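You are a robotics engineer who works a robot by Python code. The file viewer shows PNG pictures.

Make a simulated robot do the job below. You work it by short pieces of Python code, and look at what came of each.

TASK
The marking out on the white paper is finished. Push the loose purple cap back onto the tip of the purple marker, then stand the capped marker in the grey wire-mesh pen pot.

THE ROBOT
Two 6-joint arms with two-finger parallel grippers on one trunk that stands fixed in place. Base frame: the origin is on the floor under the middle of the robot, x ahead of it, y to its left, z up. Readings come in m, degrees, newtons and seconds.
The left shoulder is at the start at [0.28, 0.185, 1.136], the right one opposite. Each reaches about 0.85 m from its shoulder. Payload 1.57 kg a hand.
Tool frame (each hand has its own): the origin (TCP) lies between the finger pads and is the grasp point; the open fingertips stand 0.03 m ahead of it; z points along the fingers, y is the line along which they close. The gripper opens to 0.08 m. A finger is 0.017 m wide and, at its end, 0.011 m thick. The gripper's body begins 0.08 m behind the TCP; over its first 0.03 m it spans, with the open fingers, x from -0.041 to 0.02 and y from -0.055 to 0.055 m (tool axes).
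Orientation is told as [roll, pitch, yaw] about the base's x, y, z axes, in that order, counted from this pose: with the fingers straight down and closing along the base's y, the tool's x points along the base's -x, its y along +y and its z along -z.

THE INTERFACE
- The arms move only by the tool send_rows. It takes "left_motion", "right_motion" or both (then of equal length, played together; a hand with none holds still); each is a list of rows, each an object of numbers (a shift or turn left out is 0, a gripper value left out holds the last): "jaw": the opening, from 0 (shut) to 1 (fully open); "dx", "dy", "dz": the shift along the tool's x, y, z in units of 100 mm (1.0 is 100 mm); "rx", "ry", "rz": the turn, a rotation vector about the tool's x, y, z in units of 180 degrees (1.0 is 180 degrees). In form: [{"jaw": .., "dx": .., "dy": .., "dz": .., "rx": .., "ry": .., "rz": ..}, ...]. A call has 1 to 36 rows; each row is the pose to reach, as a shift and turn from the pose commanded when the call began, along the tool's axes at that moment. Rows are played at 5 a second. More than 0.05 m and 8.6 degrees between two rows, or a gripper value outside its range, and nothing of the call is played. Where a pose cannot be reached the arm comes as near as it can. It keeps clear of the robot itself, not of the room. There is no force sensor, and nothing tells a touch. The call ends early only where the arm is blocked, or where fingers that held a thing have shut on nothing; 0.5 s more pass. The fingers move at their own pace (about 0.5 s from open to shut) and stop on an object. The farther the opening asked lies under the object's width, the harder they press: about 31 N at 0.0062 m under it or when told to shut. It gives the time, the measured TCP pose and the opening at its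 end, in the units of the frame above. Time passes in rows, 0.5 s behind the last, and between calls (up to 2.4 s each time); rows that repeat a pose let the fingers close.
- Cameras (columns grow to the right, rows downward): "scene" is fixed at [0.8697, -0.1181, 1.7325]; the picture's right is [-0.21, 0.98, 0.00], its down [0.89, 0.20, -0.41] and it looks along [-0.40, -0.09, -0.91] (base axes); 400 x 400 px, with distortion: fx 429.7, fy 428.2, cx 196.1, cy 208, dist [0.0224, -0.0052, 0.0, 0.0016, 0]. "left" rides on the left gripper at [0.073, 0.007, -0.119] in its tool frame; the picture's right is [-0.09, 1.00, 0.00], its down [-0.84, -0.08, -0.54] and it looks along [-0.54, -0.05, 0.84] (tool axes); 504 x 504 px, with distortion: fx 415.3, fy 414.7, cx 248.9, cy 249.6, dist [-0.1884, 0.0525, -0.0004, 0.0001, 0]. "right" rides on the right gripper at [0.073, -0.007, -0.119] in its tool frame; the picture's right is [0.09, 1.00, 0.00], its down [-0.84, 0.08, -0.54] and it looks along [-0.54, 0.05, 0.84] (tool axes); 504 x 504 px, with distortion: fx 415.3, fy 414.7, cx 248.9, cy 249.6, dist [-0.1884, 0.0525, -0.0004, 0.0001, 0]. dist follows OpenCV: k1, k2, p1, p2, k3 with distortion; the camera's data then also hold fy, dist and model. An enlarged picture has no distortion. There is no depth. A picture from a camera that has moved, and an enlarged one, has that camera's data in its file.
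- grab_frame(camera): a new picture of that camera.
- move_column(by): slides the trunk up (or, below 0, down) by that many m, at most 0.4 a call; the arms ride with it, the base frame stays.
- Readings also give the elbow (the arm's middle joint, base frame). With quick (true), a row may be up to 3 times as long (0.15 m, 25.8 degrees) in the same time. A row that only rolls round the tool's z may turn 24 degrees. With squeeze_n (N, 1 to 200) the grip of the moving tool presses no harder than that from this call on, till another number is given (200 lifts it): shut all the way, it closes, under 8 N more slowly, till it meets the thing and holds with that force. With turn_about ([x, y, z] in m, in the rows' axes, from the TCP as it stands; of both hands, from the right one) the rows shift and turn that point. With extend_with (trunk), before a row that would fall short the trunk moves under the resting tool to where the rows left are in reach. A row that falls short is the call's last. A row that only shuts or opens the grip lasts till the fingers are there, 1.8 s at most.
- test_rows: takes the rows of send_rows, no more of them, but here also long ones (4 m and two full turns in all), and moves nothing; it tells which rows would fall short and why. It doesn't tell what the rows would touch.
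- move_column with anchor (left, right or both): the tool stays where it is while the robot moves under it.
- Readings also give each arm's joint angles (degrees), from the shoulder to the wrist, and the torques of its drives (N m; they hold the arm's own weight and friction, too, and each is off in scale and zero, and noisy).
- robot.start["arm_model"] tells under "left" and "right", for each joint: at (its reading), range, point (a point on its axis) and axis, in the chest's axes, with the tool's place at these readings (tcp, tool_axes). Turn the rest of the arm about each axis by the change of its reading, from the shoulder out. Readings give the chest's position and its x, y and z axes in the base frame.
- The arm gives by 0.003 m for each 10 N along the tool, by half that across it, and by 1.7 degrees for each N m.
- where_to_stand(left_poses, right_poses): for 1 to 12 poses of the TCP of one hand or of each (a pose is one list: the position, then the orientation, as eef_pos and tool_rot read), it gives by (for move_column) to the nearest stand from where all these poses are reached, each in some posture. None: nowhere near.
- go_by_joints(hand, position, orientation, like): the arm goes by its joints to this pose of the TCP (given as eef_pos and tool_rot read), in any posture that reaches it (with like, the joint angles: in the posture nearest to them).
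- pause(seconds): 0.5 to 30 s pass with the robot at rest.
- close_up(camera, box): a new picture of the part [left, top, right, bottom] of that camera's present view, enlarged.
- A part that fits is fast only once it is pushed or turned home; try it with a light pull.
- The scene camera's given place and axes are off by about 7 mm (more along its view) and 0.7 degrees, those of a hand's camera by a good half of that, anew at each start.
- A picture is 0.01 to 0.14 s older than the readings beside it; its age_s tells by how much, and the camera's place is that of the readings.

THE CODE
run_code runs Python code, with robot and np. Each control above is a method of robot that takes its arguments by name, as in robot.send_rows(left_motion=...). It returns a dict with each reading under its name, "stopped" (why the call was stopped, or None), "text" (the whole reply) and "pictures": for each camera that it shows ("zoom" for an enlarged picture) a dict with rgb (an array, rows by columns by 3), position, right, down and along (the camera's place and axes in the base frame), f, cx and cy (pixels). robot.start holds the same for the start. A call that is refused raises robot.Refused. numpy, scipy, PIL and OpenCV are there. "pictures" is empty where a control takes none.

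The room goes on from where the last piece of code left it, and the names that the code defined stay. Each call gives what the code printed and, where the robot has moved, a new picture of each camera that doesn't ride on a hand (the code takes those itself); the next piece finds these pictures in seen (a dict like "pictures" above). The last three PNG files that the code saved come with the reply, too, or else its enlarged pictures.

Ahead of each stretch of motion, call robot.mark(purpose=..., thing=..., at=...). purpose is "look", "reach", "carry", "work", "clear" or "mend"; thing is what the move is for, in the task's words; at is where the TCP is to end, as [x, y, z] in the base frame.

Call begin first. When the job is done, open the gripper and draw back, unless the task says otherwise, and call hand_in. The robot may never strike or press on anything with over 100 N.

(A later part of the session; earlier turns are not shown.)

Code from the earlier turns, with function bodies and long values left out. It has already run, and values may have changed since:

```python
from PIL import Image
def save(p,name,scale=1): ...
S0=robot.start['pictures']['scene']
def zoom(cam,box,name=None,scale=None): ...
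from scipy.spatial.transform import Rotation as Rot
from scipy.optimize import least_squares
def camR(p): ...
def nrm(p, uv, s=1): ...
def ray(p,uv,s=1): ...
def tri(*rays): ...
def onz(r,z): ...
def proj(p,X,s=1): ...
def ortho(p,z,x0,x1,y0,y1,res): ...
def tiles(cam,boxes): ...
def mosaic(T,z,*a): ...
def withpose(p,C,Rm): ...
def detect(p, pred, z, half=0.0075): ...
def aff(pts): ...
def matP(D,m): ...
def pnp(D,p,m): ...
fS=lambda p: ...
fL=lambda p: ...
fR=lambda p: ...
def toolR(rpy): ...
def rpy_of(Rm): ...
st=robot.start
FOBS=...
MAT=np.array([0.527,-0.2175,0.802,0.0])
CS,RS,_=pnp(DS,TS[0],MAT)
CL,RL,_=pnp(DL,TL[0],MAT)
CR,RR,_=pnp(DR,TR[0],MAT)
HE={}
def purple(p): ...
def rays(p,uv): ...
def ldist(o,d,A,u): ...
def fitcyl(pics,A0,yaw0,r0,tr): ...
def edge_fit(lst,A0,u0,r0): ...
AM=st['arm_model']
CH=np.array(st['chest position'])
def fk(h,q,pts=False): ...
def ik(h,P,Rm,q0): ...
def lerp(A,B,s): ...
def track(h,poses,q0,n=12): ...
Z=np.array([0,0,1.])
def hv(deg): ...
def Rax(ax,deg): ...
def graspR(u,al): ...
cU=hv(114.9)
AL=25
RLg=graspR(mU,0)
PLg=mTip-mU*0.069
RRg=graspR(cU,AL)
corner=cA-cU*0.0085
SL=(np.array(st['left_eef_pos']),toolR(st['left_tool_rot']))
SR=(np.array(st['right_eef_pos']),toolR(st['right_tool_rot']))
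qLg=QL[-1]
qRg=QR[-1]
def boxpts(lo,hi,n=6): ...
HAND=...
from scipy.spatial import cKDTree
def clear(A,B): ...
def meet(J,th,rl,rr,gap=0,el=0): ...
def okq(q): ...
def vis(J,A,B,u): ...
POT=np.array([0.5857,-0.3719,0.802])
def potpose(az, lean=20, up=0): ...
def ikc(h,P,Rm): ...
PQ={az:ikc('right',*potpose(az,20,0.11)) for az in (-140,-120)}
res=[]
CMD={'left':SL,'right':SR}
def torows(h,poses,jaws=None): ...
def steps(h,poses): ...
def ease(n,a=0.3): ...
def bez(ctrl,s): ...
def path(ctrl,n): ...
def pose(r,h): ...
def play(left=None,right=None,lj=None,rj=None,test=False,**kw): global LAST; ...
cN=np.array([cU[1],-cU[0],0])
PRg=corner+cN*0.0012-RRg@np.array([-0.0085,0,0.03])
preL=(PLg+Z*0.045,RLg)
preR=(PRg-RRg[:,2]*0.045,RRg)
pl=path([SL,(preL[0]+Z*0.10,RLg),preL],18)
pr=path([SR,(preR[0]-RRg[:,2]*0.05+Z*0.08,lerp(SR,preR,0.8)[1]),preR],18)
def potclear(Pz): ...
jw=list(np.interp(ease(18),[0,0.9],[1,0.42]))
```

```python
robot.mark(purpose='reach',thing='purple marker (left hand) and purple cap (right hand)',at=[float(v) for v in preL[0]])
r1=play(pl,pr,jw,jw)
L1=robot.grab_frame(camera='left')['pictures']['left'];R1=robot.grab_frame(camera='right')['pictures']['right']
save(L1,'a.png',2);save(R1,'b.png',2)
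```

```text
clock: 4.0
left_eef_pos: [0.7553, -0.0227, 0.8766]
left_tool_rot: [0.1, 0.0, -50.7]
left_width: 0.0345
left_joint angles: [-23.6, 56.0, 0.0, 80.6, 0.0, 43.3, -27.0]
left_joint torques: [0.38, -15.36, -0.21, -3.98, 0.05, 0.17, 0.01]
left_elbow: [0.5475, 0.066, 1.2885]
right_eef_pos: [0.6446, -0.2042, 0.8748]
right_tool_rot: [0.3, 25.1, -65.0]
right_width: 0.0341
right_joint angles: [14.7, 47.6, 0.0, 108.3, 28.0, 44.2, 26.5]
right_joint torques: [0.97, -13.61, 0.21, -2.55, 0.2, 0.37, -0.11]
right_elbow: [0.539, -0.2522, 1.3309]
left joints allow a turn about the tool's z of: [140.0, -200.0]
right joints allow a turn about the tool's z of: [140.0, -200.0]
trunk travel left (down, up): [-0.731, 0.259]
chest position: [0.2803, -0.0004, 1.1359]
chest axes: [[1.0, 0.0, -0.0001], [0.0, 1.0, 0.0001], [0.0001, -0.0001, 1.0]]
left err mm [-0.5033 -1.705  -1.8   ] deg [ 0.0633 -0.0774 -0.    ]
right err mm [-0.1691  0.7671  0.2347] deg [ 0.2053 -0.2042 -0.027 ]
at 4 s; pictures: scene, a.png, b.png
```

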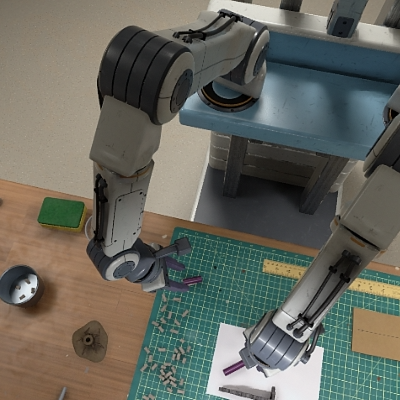

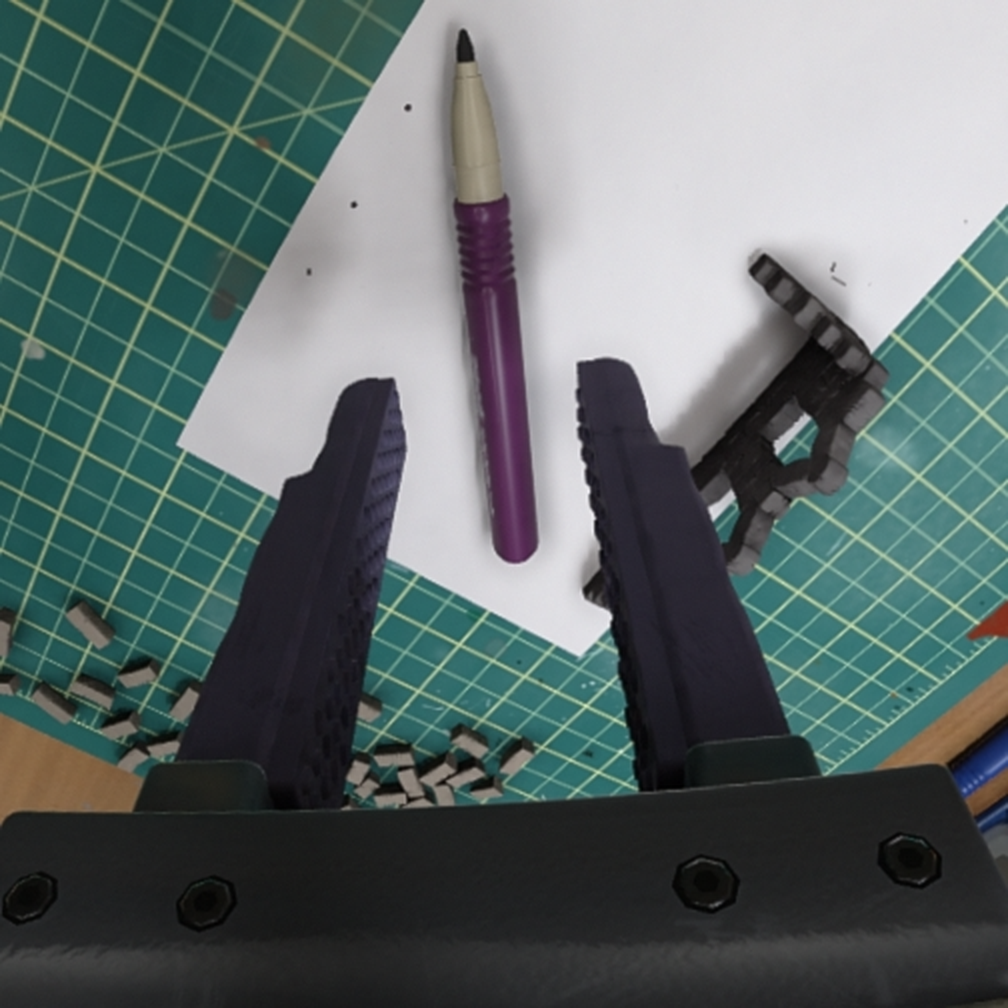

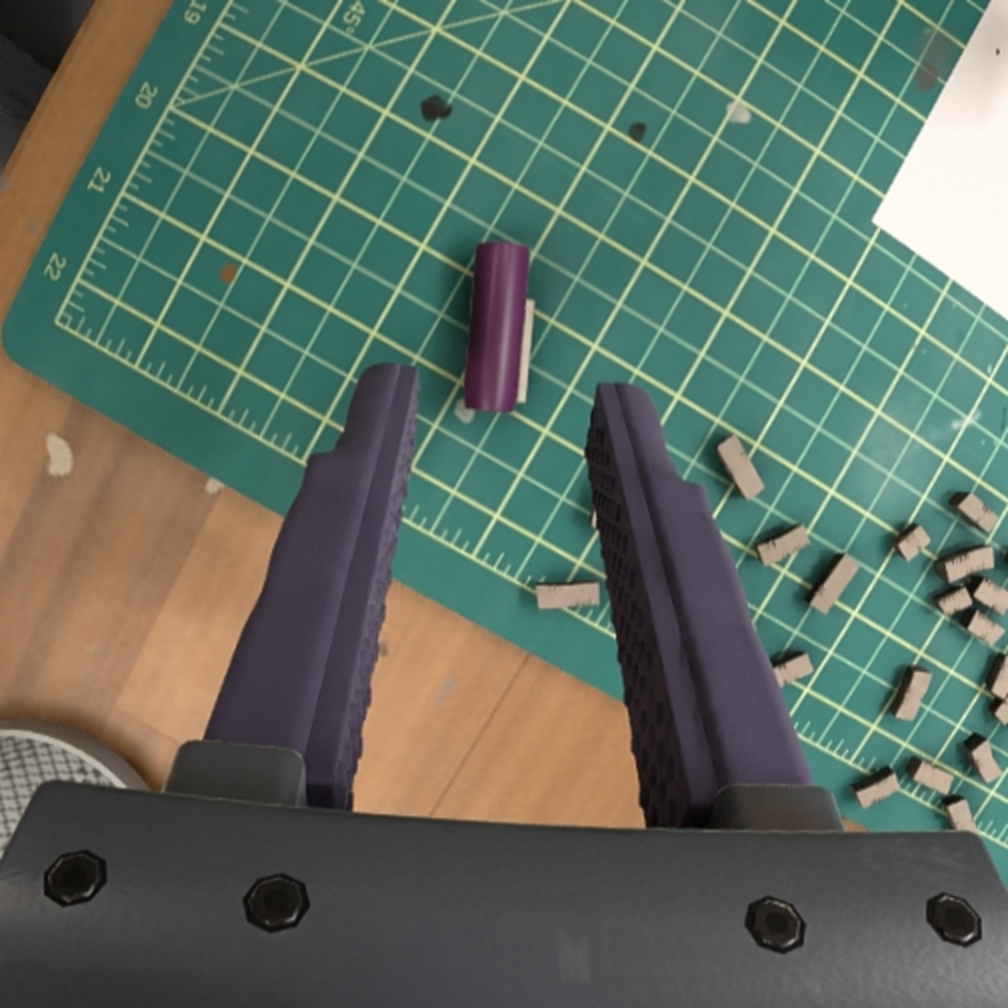

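```python
for h,C,Rm,ff in (('left',CL,RL,fL),('right',CR,RR,fR)):
    obs=FOBS[h];Rt=toolR(st[h+'_tool_rot']);Pt=np.array(st[h+'_eef_pos'])
    def f(v): return np.concatenate([proj(ff(p),Pt+v[:3]+Rt@np.array([sx*v[3],sy*0.0408,0.0297]))[0]-uv for p,uv,(sx,sy) in obs])
    s=least_squares(f,[0,0,0,0.0085]);HE[h]=(Rt.T@(C-Pt-s.x[:3]),Rt.T@Rm);print(h,s.x*1000,HE[h][0])
def hecam(h,p,T): return withpose(p,T[0]+T[1]@HE[h][0],T[1]@HE[h][1])
mpred=lambda i,j:matP(np.array([[i,j]]),MAT)[0,:2]
def locate(h,pics,T):
    ps=[hecam(h,p,T) for p in pics];D=np.array(sum([detect(p,mpred,MAT[2]) for p in ps],[]))
    C,Rm,s=pnp(D,ps[0],MAT);Rt=Rm@HE[h][1].T;Pt=C-Rt@HE[h][0]
    print(h,len(D),'res %.2f'%np.median(abs(s.fun)),'vs given',(Pt-T[0])*1000,np.degrees(Rot.from_matrix(Rt@T[1].T).as_rotvec()),'vs cmd',(Pt-CMD[h][0])*1000,np.degrees(Rot.from_matrix(Rt@CMD[h][1].T).as_rotvec()))
    return Pt,Rt
TL1=locate('left',[L1]+tiles('left',[[0,0,200,200],[320,150,504,334],[0,180,200,380]]),pose(r1,'left'))
TR1=locate('right',[R1]+tiles('right',[[30,0,280,250],[254,0,504,250]]),pose(r1,'right'))
print(fk('left',r1['left_joint angles'])[0],TL1[0],fk('right',r1['right_joint angles'])[0],TR1[0])
p=hecam('left',L1,TL1)
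for uv in ((463,30),(481,203),(516,545)):
    X=onz(ray(p,uv,2),0.8085);print(X,TL1[1].T@(X-TL1[0]))
p=hecam('right',R1,TR1)
for uv in ((503,244),(490,409)):
    X=onz(ray(p,uv,2),0.8085);print(X,TR1[1].T@(X-TR1[0]))
G1=zoom('scene',[150,240,216,306],'a.png',2.5)
from PIL import ImageDraw
def overlay(p,pts,name,s=2.5,lines=()):
    im=Image.fromarray(np.asarray(p['rgb']).astype(np.uint8));im=im.resize((int(im.width*s),int(im.height*s)),Image.LANCZOS);d=ImageDraw.Draw(im)
    if len(pts):
        for u,v in proj(p,np.array(pts),s): d.ellipse([u-2,v-2,u+2,v+2],fill='red')
    for ln in lines: d.line([tuple(x) for x in proj(p,np.array(ln),s)],fill='yellow')
    im.save(name)
overlay(fS(G1),[TR1[0]+TR1[1]@np.array([sx*0.008,sy*0.0175,0.03]) for sx in(-1,1) for sy in(-1,1)],'a.png')
```

```text
left [-0.1878 -1.0728 -0.7046  8.1629] [ 0.0736  0.0086 -0.1218]
right [0.4405 0.6514 0.375  8.106 ] [ 0.075  -0.0076 -0.1203]
left 58 res 0.07 vs given [0.3042 0.5875 0.2872] [-0.0825  0.025   0.0417] vs cmd [-0.1991 -1.1175 -1.5128] [-0.0192 -0.0523  0.0418]
right 63 res 0.08 vs given [0.396  0.2079 0.594 ] [-0.0866  0.1652  0.0734] vs cmd [0.2269 0.975  0.8287] [ 0.1188 -0.0389  0.0463]
[ 0.7555 -0.0231  0.878 ] [ 0.7556 -0.0221  0.8769] [ 0.6447 -0.2048  0.8761] [ 0.645  -0.204   0.8754]
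[0.7122 0.0323 0.8085] [0.0697 0.0009 0.0683]
[0.7358 0.0036 0.8085] [0.0324 0.0009 0.0684]
[ 0.7962 -0.0699  0.8085] [-0.0626  0.0011  0.0684]
[ 0.6209 -0.157   0.8085] [ 0.0194 -0.0022  0.083 ]
[ 0.6384 -0.1941  0.8085] [-0.0177 -0.0019  0.0656]
at 4 s; pictures: a.png
```

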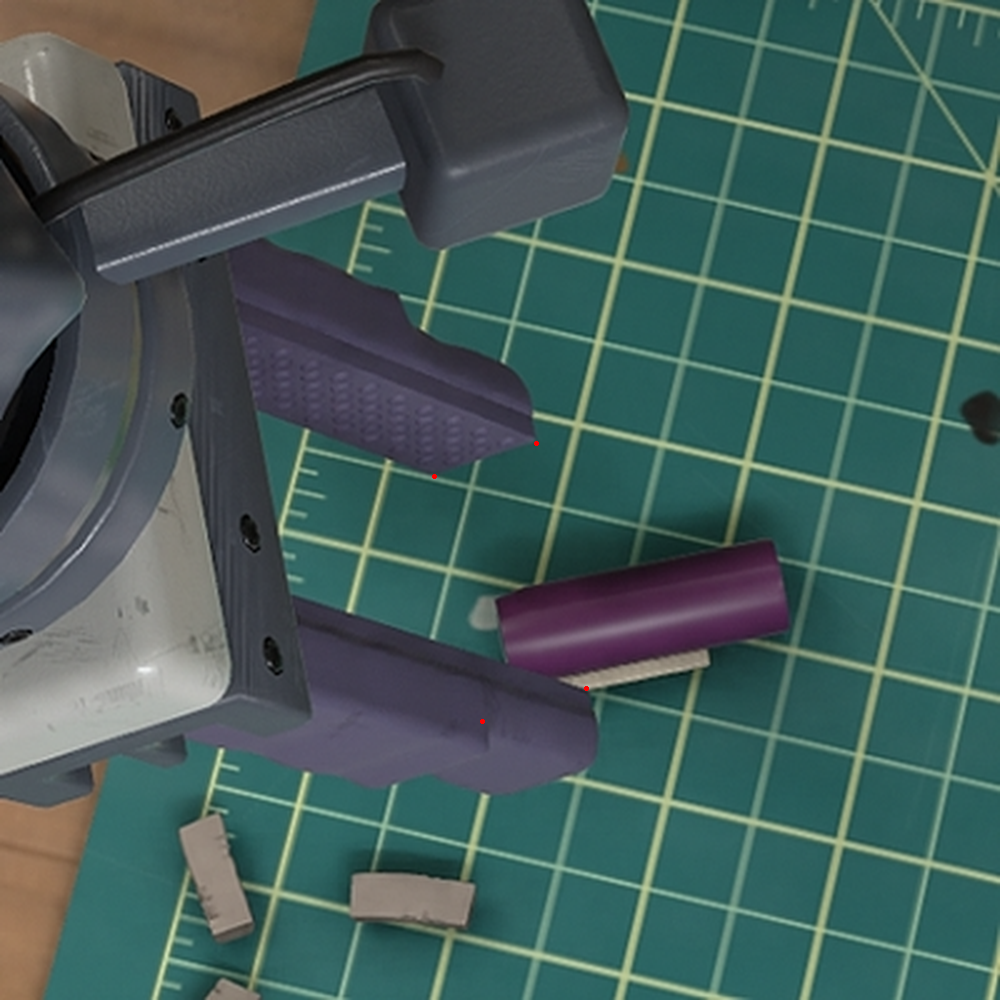

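```python
CMD['left']=TL1;CMD['right']=TR1
cU=hv(115.1);cN=np.array([cU[1],-cU[0],0]);cA=np.array([0.6297,-0.1757,0.8085])
RRg=graspR(cU,AL);corner=cA-cU*0.0085;corner[2]=0.8028;PRg=corner+cN*0.0012-RRg@np.array([-0.0085,0,0.03])
mU=hv(129.4);RLg=graspR(mU,0);PLg=np.array([0.7358,0.0036,0.8333])-mU*0.033
robot.mark(purpose='reach',thing='purple marker (left hand) and purple cap (right hand)',at=[float(v) for v in PLg])
pl=path([TL1,(PLg,RLg)],6);pr=path([TR1,(PRg,RRg)],6)
pl+=[pl[-1]]*4;pr+=[pr[-1]]*4;jw=[None]*6+[0.30,0.2,0.1,0.0]
r2=play(pl,pr,jw,jw)
L2=robot.grab_frame(camera='left')['pictures']['left'];R2=robot.grab_frame(camera='right')['pictures']['right']
save(L2,'a.png',2);ZR2=zoom('right',[180,130,320,270],'b.png',2)
TL2=locate('left',[L2],pose(r2,'left'));TR2=locate('right',[R2],pose(r2,'right'))
```

```text
clock: 7.2
left_eef_pos: [0.7559, -0.0215, 0.8343]
left_tool_rot: [0.0, 0.0, -50.7]
left_width: 0.0112
left_joint angles: [-23.5, 61.5, 0.0, 78.9, -0.1, 39.6, -27.1]
left_joint torques: [0.36, -15.51, -0.06, -4.05, 0.05, 0.26, -0.02]
left_elbow: [0.5588, 0.0628, 1.2598]
right_eef_pos: [0.6357, -0.1883, 0.8335]
right_tool_rot: [0.0, 25.1, -65.0]
right_width: 0.0148
right_joint angles: [12.6, 53.1, 0.0, 109.2, 32.6, 38.3, 22.9]
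right_joint torques: [0.42, -14.05, 0.12, -2.17, 0.08, 0.42, -0.04]
right_elbow: [0.5553, -0.2475, 1.3048]
left joints allow a turn about the tool's z of: [140.0, -200.0]
right joints allow a turn about the tool's z of: [150.0, -190.0]
trunk travel left (down, up): [-0.731, 0.259]
chest position: [0.2803, -0.0003, 1.1359]
chest axes: [[1.0, 0.0, -0.0001], [0.0, 1.0, 0.0], [0.0001, 0.0, 1.0]]
left err mm [-0.8461  0.4002  1.    ] deg [-0.   0.  -0.1]
right err mm [-0.8027 -0.9066 -0.0815] deg [ 0.0906  0.0423 -0.1   ]
left 15 res 0.06 vs given [ 0.299   0.1318 -0.8475] [ 0.0065 -0.0133  0.0368] vs cmd [-0.5471  0.532   0.1525] [ 0.0065 -0.0133 -0.0632]
right 31 res 0.08 vs given [ 0.912   1.0881 -0.1104] [-0.1225  0.0597  0.0367] vs cmd [ 0.1093  0.1816 -0.1919] [-0.032   0.1019 -0.0634]
at 7 s; pictures: scene, a.png, b.png
```

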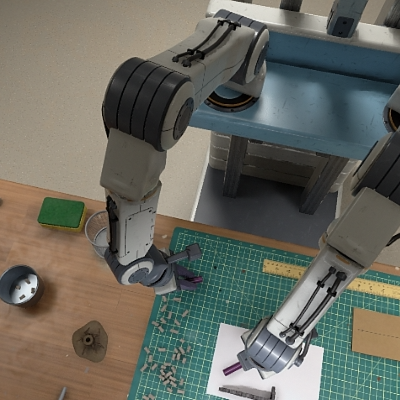

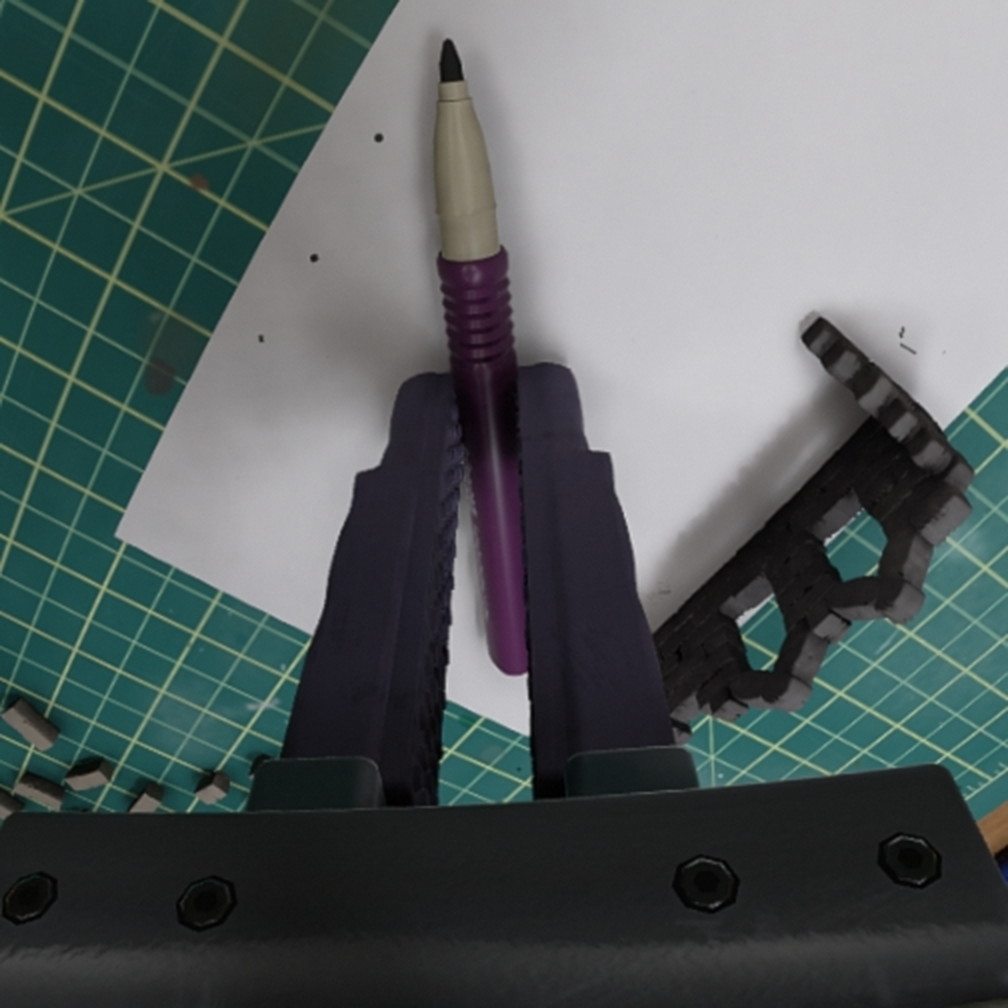

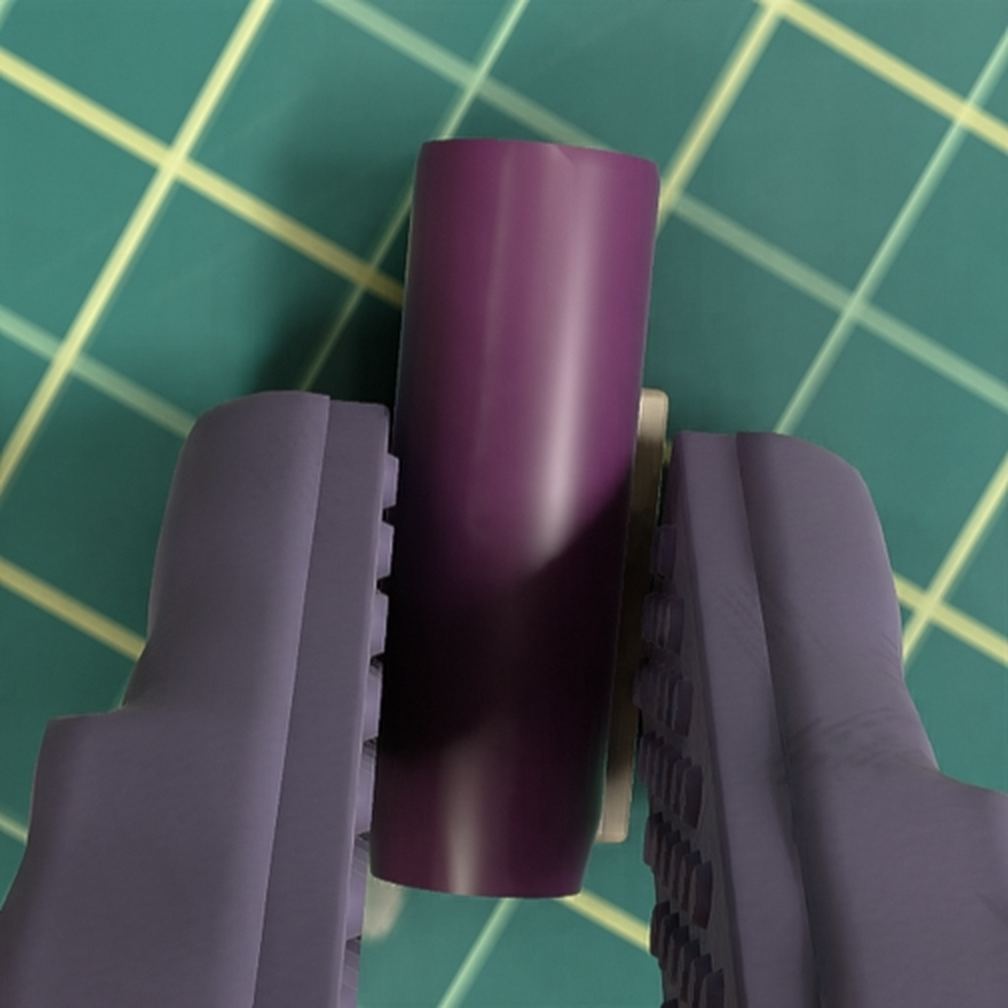

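```python
ZL2=zoom('left',[150,0,330,180])
p=hecam('left',L2,TL2);xs=[TL2[1].T@(onz(ray(p,uv,2),0.8085)-TL2[0]) for uv in ((449,40),(473,259),(512,657))];print(xs)
p=hecam('right',ZR2,TR2);ys=[TR2[1].T@(onz(ray(p,uv,2),0.8085)-TR2[0]) for uv in ((541,153),(477,884))];print(ys)
mu_t=xs[0]-xs[2];mu_t/=np.linalg.norm(mu_t);tip_t=xs[0];sh_t=tip_t-mu_t*0.0365
cu_t=ys[0]-ys[1];cu_t/=np.linalg.norm(cu_t);mo_t=ys[0];print(mu_t,cu_t)
J=np.array([0.725,-0.085,0.905]);TH=26
A,B=meet(J,TH,-30,27,gap=0.050)
print(ikc('left',*A),ikc('right',*B));A2,B2=meet(J,TH,-30,27,gap=0);print(ikc('left',*A2),ikc('right',*B2),clear(A2,B2),vis(J,A2,B2,None))
GL=CMD['left'];GR=CMD['right']
pl=path([GL,(GL[0]+Z*0.07,GL[1]),(A[0]+hv(TH)*0.015+Z*0.01,lerp(GL,A,0.5)[1]),A],22)
pr=path([GR,(GR[0]+Z*0.06,GR[1]),(B[0]-hv(TH)*0.04,lerp(GR,B,0.6)[1]),B],22)
WALL=np.vstack([boxpts([0.823,-0.078,0.802],[0.832,0.033,0.85],12),boxpts([0.798,0.024,0.802],[0.83,0.033,0.84])])
FING=boxpts([-.009,-.025,-.08],[.009,.025,.03],8)
for a,b in zip(pl,pr):
    mk=a[0]+np.array([tip_t-mu_t*s for s in np.linspace(0,.134,20)])@a[1].T
    rp=np.vstack([FING,[mo_t]])@b[1].T+b[0]
    print(ikc('left',*a).round(),ikc('right',*b).round(),'hands %.3f wall %.3f mk-right %.3f pot %.3f zmin %.4f %.4f'%(clear(a,b),cKDTree(WALL).query(np.vstack([mk,FING@a[1].T+a[0]]))[0].min(),cKDTree(rp).query(mk)[0].min(),potclear(b),(FING@a[1].T+a[0])[:,2].min(),rp[:,2].min()))
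play(pl,pr,test=True)
```

```text
[array([0.0692, 0.0002, 0.0249]), array([0.0319, 0.0002, 0.025 ]), array([-0.0644, -0.0008,  0.025 ])]
[array([ 0.0208, -0.0009,  0.0372]), array([-0.0164, -0.0009,  0.0198])]
[ 1.      0.0079 -0.0001] [0.9062 0.0007 0.4228]
[-16.6219  46.3263   0.      97.9539  57.9054  25.7424  -8.4053] [  9.9083  37.9799   0.     123.3652  74.3562  37.1166  81.8264]
[-18.8115  44.2569   0.     102.7851  63.676   23.315  -12.759 ] [  7.6827  39.6829   0.     118.6837  72.3927  37.2342  86.9129] 0.034419952362244224 0.018285468831396073
[-23.  62.   0.  79.   0.  40. -27.] [ 13.  53.   0. 109.  33.  38.  23.] hands 0.096 wall 0.026 mk-right 0.168 pot 0.050 zmin 0.8044 0.8035
[-23.  61.   0.  79.   0.  40. -27.] [ 13.  53.   0. 109.  33.  39.  23.] hands 0.096 wall 0.026 mk-right 0.168 pot 0.051 zmin 0.8074 0.8061
[-23.  61.   0.  79.   0.  40. -27.] [ 13.  52.   0. 110.  32.  39.  24.] hands 0.096 wall 0.026 mk-right 0.168 pot 0.053 zmin 0.8124 0.8104
[-23.  60.   0.  79.   0.  41. -27.] [ 13.  51.   0. 110.  32.  39.  25.] hands 0.096 wall 0.025 mk-right 0.168 pot 0.056 zmin 0.8191 0.8162
[-23.  59.   0.  79.   1.  42. -27.] [ 13.  50.   0. 110.  32.  40.  26.] hands 0.097 wall 0.024 mk-right 0.167 pot 0.060 zmin 0.8272 0.8234
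[-23.  58.   0.  79.   2.  43. -26.] [ 13.  49.   0. 111.  33.  41.  28.] hands 0.096 wall 0.021 mk-right 0.166 pot 0.066 zmin 0.8365 0.8316
[-22.  57.   0.  79.   4.  43. -25.] [ 13.  47.   0. 111.  34.  42.  31.] hands 0.093 wall 0.018 mk-right 0.164 pot 0.074 zmin 0.8463 0.8405
[-22.  56.   0.  79.   6.  44. -23.] [ 13.  46.   0. 112.  36.  43.  35.] hands 0.089 wall 0.020 mk-right 0.161 pot 0.082 zmin 0.8553 0.8488
[-21.  55.   0.  79.   8.  45. -21.] [ 13.  45.   0. 113.  38.  44.  39.] hands 0.084 wall 0.026 mk-right 0.155 pot 0.092 zmin 0.8632 0.8562
[-21.  54.   0.  80.  11.  45. -19.] [ 13.  44.   0. 114.  40.  44.  43.] hands 0.081 wall 0.033 mk-right 0.148 pot 0.102 zmin 0.8701 0.8629
[-20.  53.   0.  80.  14.  44. -17.] [ 13.  43.   0. 115.  43.  44.  47.] hands 0.078 wall 0.040 mk-right 0.135 pot 0.112 zmin 0.8759 0.8687
[-19.  52.   0.  81.  17.  43. -14.] [ 13.  42.   0. 116.  46.  44.  52.] hands 0.077 wall 0.046 mk-right 0.118 pot 0.119 zmin 0.8806 0.8738
[-19.  51.   0.  82.  21.  42. -12.] [ 13.  41.   0. 117.  50.  44.  57.] hands 0.078 wall 0.050 mk-right 0.101 pot 0.122 zmin 0.8844 0.8780
[-18.  50.   0.  84.  25.  40.  -9.] [ 13.  41.   0. 118.  54.  43.  61.] hands 0.074 wall 0.052 mk-right 0.084 pot 0.120 zmin 0.8872 0.8815
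[-17.  50.   0.  86.  30.  38.  -7.] [ 13.  40.   0. 120.  58.  42.  66.] hands 0.069 wall 0.054 mk-right 0.067 pot 0.118 zmin 0.8891 0.8842
[-17.  49.   0.  89.  35.  35.  -6.] [ 12.  39.   0. 121.  62.  41.  70.] hands 0.065 wall 0.056 mk-right 0.051 pot 0.118 zmin 0.8900 0.8861
[-17.  48.   0.  92.  41.  32.  -5.] [ 12.  39.   0. 122.  66.  40.  74.] hands 0.065 wall 0.057 mk-right 0.038 pot 0.119 zmin 0.8901 0.8872
[-17.  47.   0.  94.  46.  30.  -5.] [ 11.  38.   0. 123.  69.  39.  77.] hands 0.066 wall 0.058 mk-right 0.028 pot 0.121 zmin 0.8898 0.8877
[-17.  47.   0.  96.  51.  28.  -6.] [ 11.  38.   0. 123.  71.  38.  79.] hands 0.057 wall 0.057 mk-right 0.021 pot 0.123 zmin 0.8892 0.8879
[-17.  47.   0.  97.  55.  27.  -7.] [ 10.  38.   0. 123.  73.  38.  81.] hands 0.051 wall 0.056 mk-right 0.017 pot 0.124 zmin 0.8886 0.8879
[-17.  46.   0.  98.  57.  26.  -8.] [ 10.  38.   0. 123.  74.  37.  82.] hands 0.047 wall 0.056 mk-right 0.014 pot 0.125 zmin 0.8882 0.8879
[-17.  46.   0.  98.  58.  26.  -8.] [ 10.  38.   0. 123.  74.  37.  82.] hands 0.046 wall 0.055 mk-right 0.014 pot 0.126 zmin 0.8881 0.8878
left (np.float64(0.01051922924389855), np.float64(7.3700545163998035))
right (np.float64(0.009741105770955745), np.float64(8.076767871596756))
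every row is in reach
at 7 s; pictures: scene, 051_zoom.png
```

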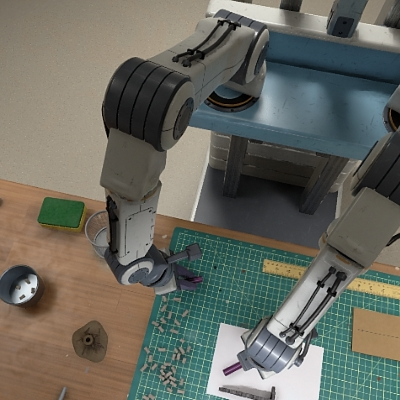

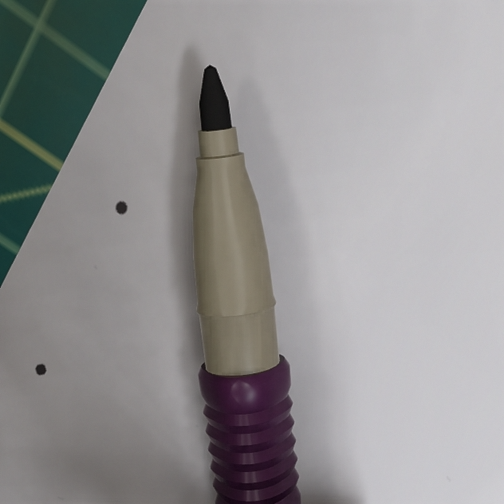

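```python
A,B=meet(J,TH,-30,27,gap=0.046)
pl=path([GL,(GL[0]+Z*0.08,GL[1]),(A[0]+hv(TH)*0.015+Z*0.01,lerp(GL,A,0.5)[1]),A],22)
pr=path([GR,(GR[0]+Z*0.06,GR[1]),(B[0]-hv(TH)*0.04,lerp(GR,B,0.6)[1]),B],22)
robot.mark(purpose='carry',thing='purple cap to the tip of the purple marker',at=[float(v) for v in B[0]])
r3=play(pl,pr)
L3=robot.grab_frame(camera='left')['pictures']['left'];R3=robot.grab_frame(camera='right')['pictures']['right']
save(L3,'a.png',2);save(R3,'b.png',2)
print(proj(fS(S0),J));u,v=proj(fS(S0),J)[0].round().astype(int)
SB=[int(u-40),int(v-40),int(u+40),int(v+40)]
ZS3=zoom('scene',SB,'c.png',2.5)
TL3=locate('left',[L3],pose(r3,'left'));TR3=locate('right',[R3],pose(r3,'right'))
```

```text
clock: 12.1
left_eef_pos: [0.7689, -0.0483, 0.9283]
left_tool_rot: [-30.0, -0.2, 26.0]
left_width: 0.0112
left_joint angles: [-16.8, 45.9, 0.0, 98.5, 58.3, 25.4, -8.7]
left_joint torques: [0.38, -14.48, -0.16, -4.01, 0.32, 0.29, -0.05]
left_elbow: [0.5304, 0.1118, 1.3383]
right_eef_pos: [0.6792, -0.1209, 0.9266]
right_tool_rot: [-29.2, 22.0, -165.8]
right_width: 0.0148
right_joint angles: [9.6, 38.0, 0.0, 122.8, 73.6, 37.2, 82.9]
right_joint torques: [0.05, -12.93, 0.27, -2.26, 0.28, 0.5, -0.02]
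right_elbow: [0.508, -0.2257, 1.3753]
left joints allow a turn about the tool's z of: [160.0, -180.0]
right joints allow a turn about the tool's z of: [90.0, -250.0]
trunk travel left (down, up): [-0.731, 0.259]
chest position: [0.2803, -0.0003, 1.1359]
chest axes: [[1.0, 0.0, -0.0001], [0.0, 1.0, 0.0], [0.0001, 0.0, 1.0]]
left err mm [-0.7092  1.0081  1.7206] deg [ 0.0877 -0.1798 -0.    ]
right err mm [ 0.6218  0.1647 -0.1984] deg [-0.1594  0.0841  0.0987]
[[228.4745 327.6629]]
left 27 res 0.07 vs given [ 0.7913 -0.0867 -1.4112] [-0.0691  0.0726  0.041 ] vs cmd [0.0821 0.9214 0.3094] [ 0.0187 -0.1072  0.041 ]
right 66 res 0.05 vs given [0.2039 0.1376 0.113 ] [ 0.0996 -0.0094  0.0164] vs cmd [ 0.8257  0.3024 -0.0854] [-0.0599  0.0746  0.1151]
at 12 s; pictures: scene, a.png, b.png, c.png
```

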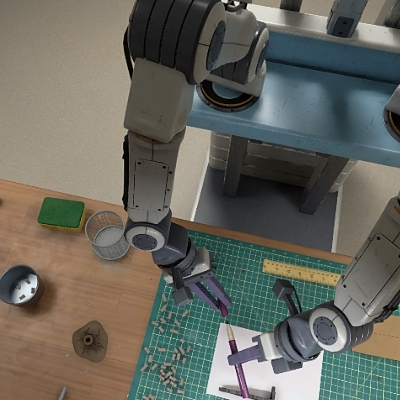

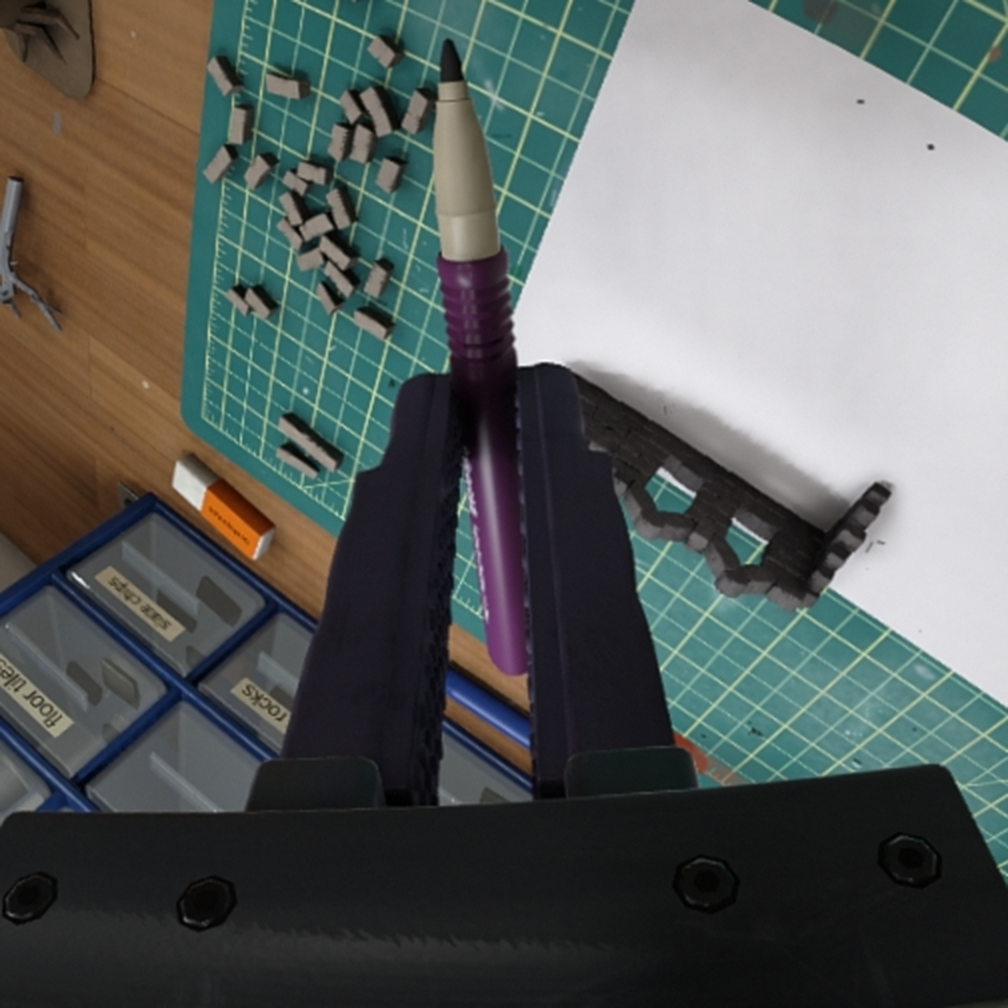

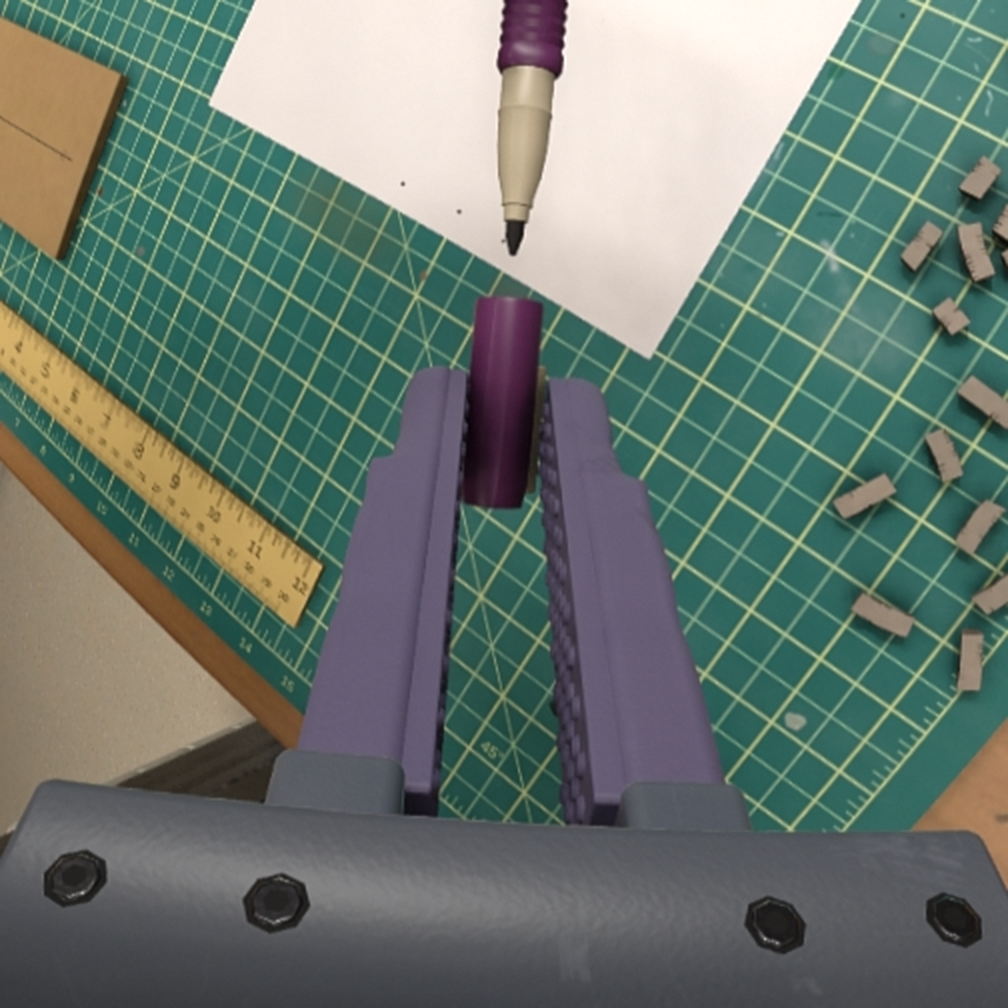

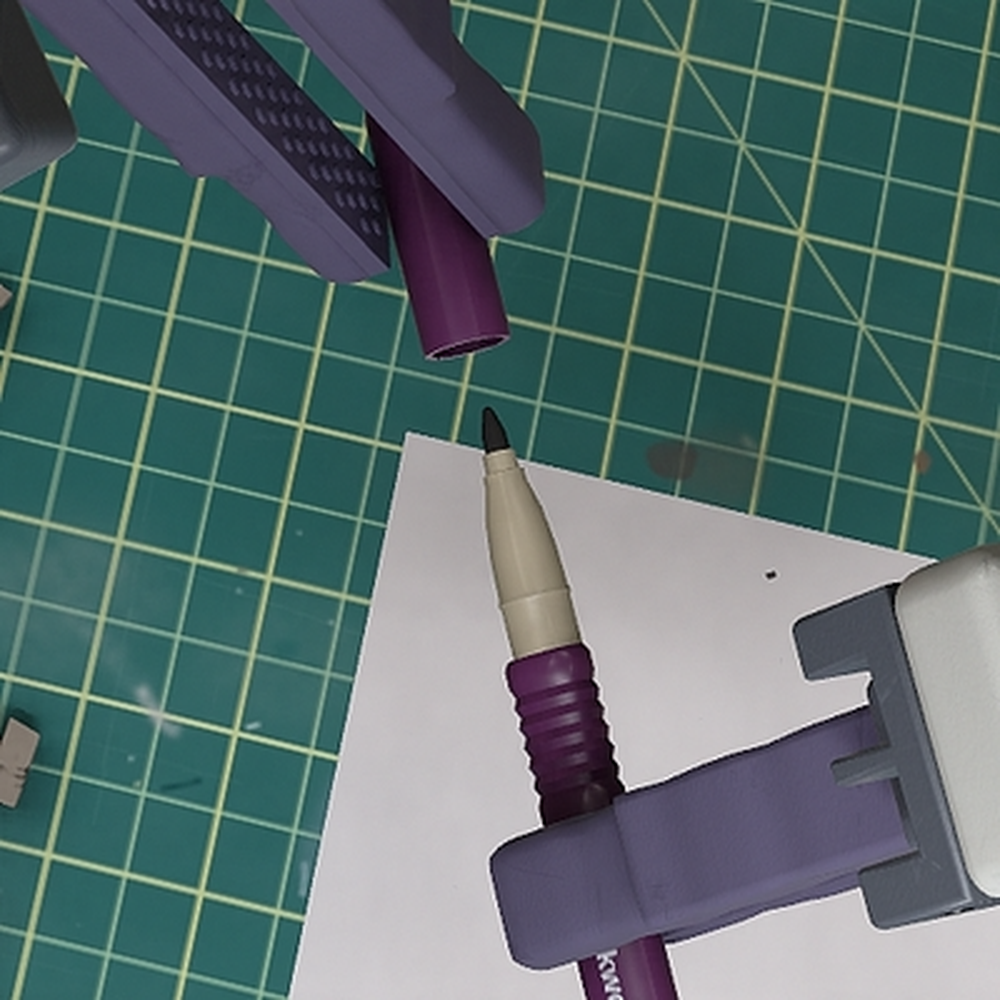

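```python
pl3=hecam('left',L3,TL3);pr3=hecam('right',R3,TR3);ps3=fS(ZS3)
tipW,e=tri(ray(pl3,(449,41),2),ray(pr3,(513.5,254),2),ray(ps3,(487,408),2.5));print(tipW,e,TL3[0]+TL3[1]@tip_t)
shW,e=tri(ray(pl3,(471.5,253),2),ray(pr3,(529,72),2),ray(ps3,(547,653),2.5));print(shW,e,TL3[0]+TL3[1]@sh_t)
moW,e=tri(ray(pr3,(509.5,300),2),ray(ps3,(467.5,347),2.5));print(moW,e,TR3[0]+TR3[1]@mo_t)
um=shW-tipW;print(np.linalg.norm(um));um/=np.linalg.norm(um);print(um,-TL3[1]@mu_t,TR3[1]@cu_t)
d=moW-tipW;print('axial',d@um,'lateral mm',(d-um*(d@um))*1000)
ZR3=zoom('right',[180,130,320,270],'a.png',2)
u,v=proj(fS(S0),moW)[0].round().astype(int)
ZS3b=zoom('scene',[int(u-25),int(v-20),int(u+25),int(v+30)])
uc=TR3[1]@cu_t;nn=np.cross(uc,CS-moW);nn/=np.linalg.norm(nn)
overlay(fS(ZS3b),[moW,tipW,shW],'b.png',lines=[[moW+s*nn-uc*0.04,moW+s*nn+uc*0.06] for s in(-0.0064,0,0.0064)])
```

```text
[ 0.7131 -0.0902  0.9044] [0.0002, 0.0001, 0.0002] [ 0.7129 -0.0898  0.905 ]
[ 0.7458 -0.0744  0.9049] [0.0002, 0.0004, 0.0004] [ 0.7458 -0.074   0.9053]
[ 0.7051 -0.095   0.9059] [0.0, 0.0] [ 0.7051 -0.0948  0.9049]
0.036289027999822976
[0.8999 0.436  0.013 ] [0.9015 0.4328 0.0057] [ 0.8982  0.4397 -0.0022]
axial -0.009277457596564441 lateral mm [ 0.3202 -0.7084  1.586 ]
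at 12 s; pictures: a.png, b.png
```

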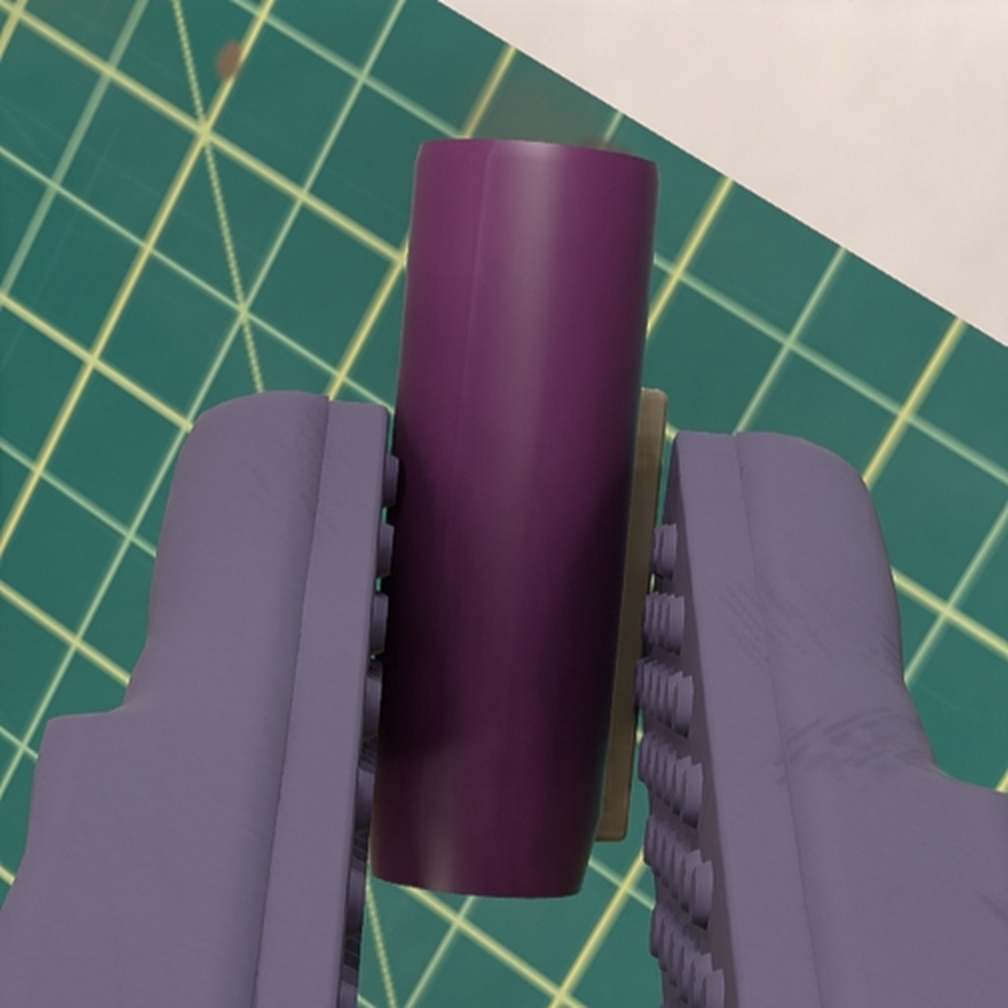

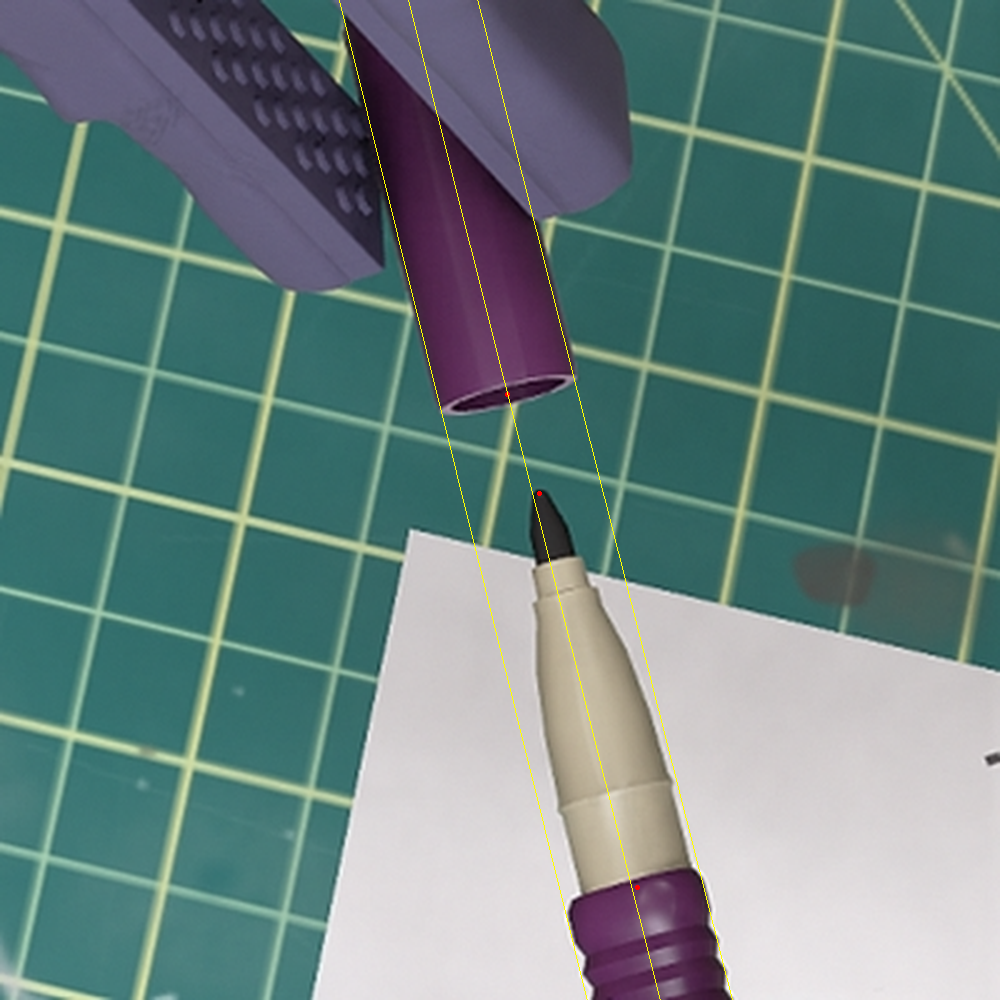

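```python
t2,_=tri(ray(pr3,(513.5,254),2),ray(ps3,(487,408),2.5));s2,_=tri(ray(pr3,(529,72),2),ray(ps3,(547,653),2.5));print(t2,s2,(s2-t2)/np.linalg.norm(s2-t2))
tipW=(tipW+t2)/2;shW=(shW+s2)/2
um=(shW-tipW)/np.linalg.norm(shW-tipW)-TL3[1]@mu_t;um/=np.linalg.norm(um);print(um)
mo_t=TR3[1].T@(moW-Z*0.0002-TR3[0]);CMD['left']=TL3;CMD['right']=TR3
Rins=Rot.from_rotvec(np.cross(TR3[1]@cu_t,um)).as_matrix()@TR3[1]
def capat(gap,off=np.zeros(3)): return (shW-um*gap+off-Rins@mo_t,Rins)
T=capat(0.021);print((T[0]-TR3[0])*1000)
pr=path([TR3,capat(0.038),T],7)
robot.mark(purpose='work',thing='push the purple cap onto the tip of the purple marker',at=[float(v) for v in T[0]])
r4=play(right=pr)
def look(r):
    global ZL,ZR,ZS,TLn,TRn
    Lf=robot.grab_frame(camera='left')['pictures']['left'];Rf=robot.grab_frame(camera='right')['pictures']['right']
    TLn=locate('left',[Lf],pose(r,'left'));TRn=locate('right',[Rf],pose(r,'right'))
    ZL=zoom('left',[135,0,335,200],'a.png',2);ZR=zoom('right',[155,65,355,265],'b.png',2);ZS=zoom('scene',[200,295,266,361],'c.png',2.5)
look(r4)
```

```text
[ 0.7131 -0.0903  0.9045] [ 0.7458 -0.0748  0.9059] [0.9031 0.4279 0.0376]
[0.9015 0.4324 0.0155]
[21.2262 11.3406 -1.2124]
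clock: 13.7
left_eef_pos: [0.7689, -0.0484, 0.9284]
left_tool_rot: [-30.0, -0.2, 26.0]
left_width: 0.0112
left_joint angles: [-16.8, 45.9, 0.0, 98.5, 58.2, 25.4, -8.7]
left_joint torques: [0.37, -13.92, -0.19, -4.25, 0.23, 0.39, 0.0]
left_elbow: [0.5304, 0.1118, 1.3383]
right_eef_pos: [0.6986, -0.1109, 0.9252]
right_tool_rot: [-29.2, 22.9, -166.1]
right_width: 0.0148
right_joint angles: [7.6, 39.8, 0.0, 119.5, 75.1, 36.8, 84.1]
right_joint torques: [0.08, -12.5, 0.18, -3.06, 0.3, 0.51, -0.1]
right_elbow: [0.5163, -0.2187, 1.37]
right joints allow a turn about the tool's z of: [90.0, -250.0]
trunk travel left (down, up): [-0.731, 0.259]
chest position: [0.2803, -0.0003, 1.1359]
chest axes: [[1.0, 0.0, -0.0001], [0.0, 1.0, 0.0], [0.0001, 0.0, 1.0]]
left err mm [-0.7913 -0.0133  1.5112] deg [ 0.0691 -0.0726 -0.041 ]
right err mm [-2.03   -1.4782 -0.3005] deg [-0.3267  0.0484  0.1397]
left 26 res 0.06 vs given [ 0.825  -0.1182 -1.445 ] [-0.0566  0.0548 -0.0161] vs cmd [ 0.0338 -0.1315  0.0662] [ 0.0124 -0.0177 -0.0571]
right 73 res 0.04 vs given [ 0.658   0.9773 -0.7829] [ 0.0935 -0.0725 -0.1642] vs cmd [-1.372  -0.5009 -1.0835] [-0.2332 -0.0237 -0.0247]
at 14 s; pictures: scene, a.png, b.png, c.png
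```

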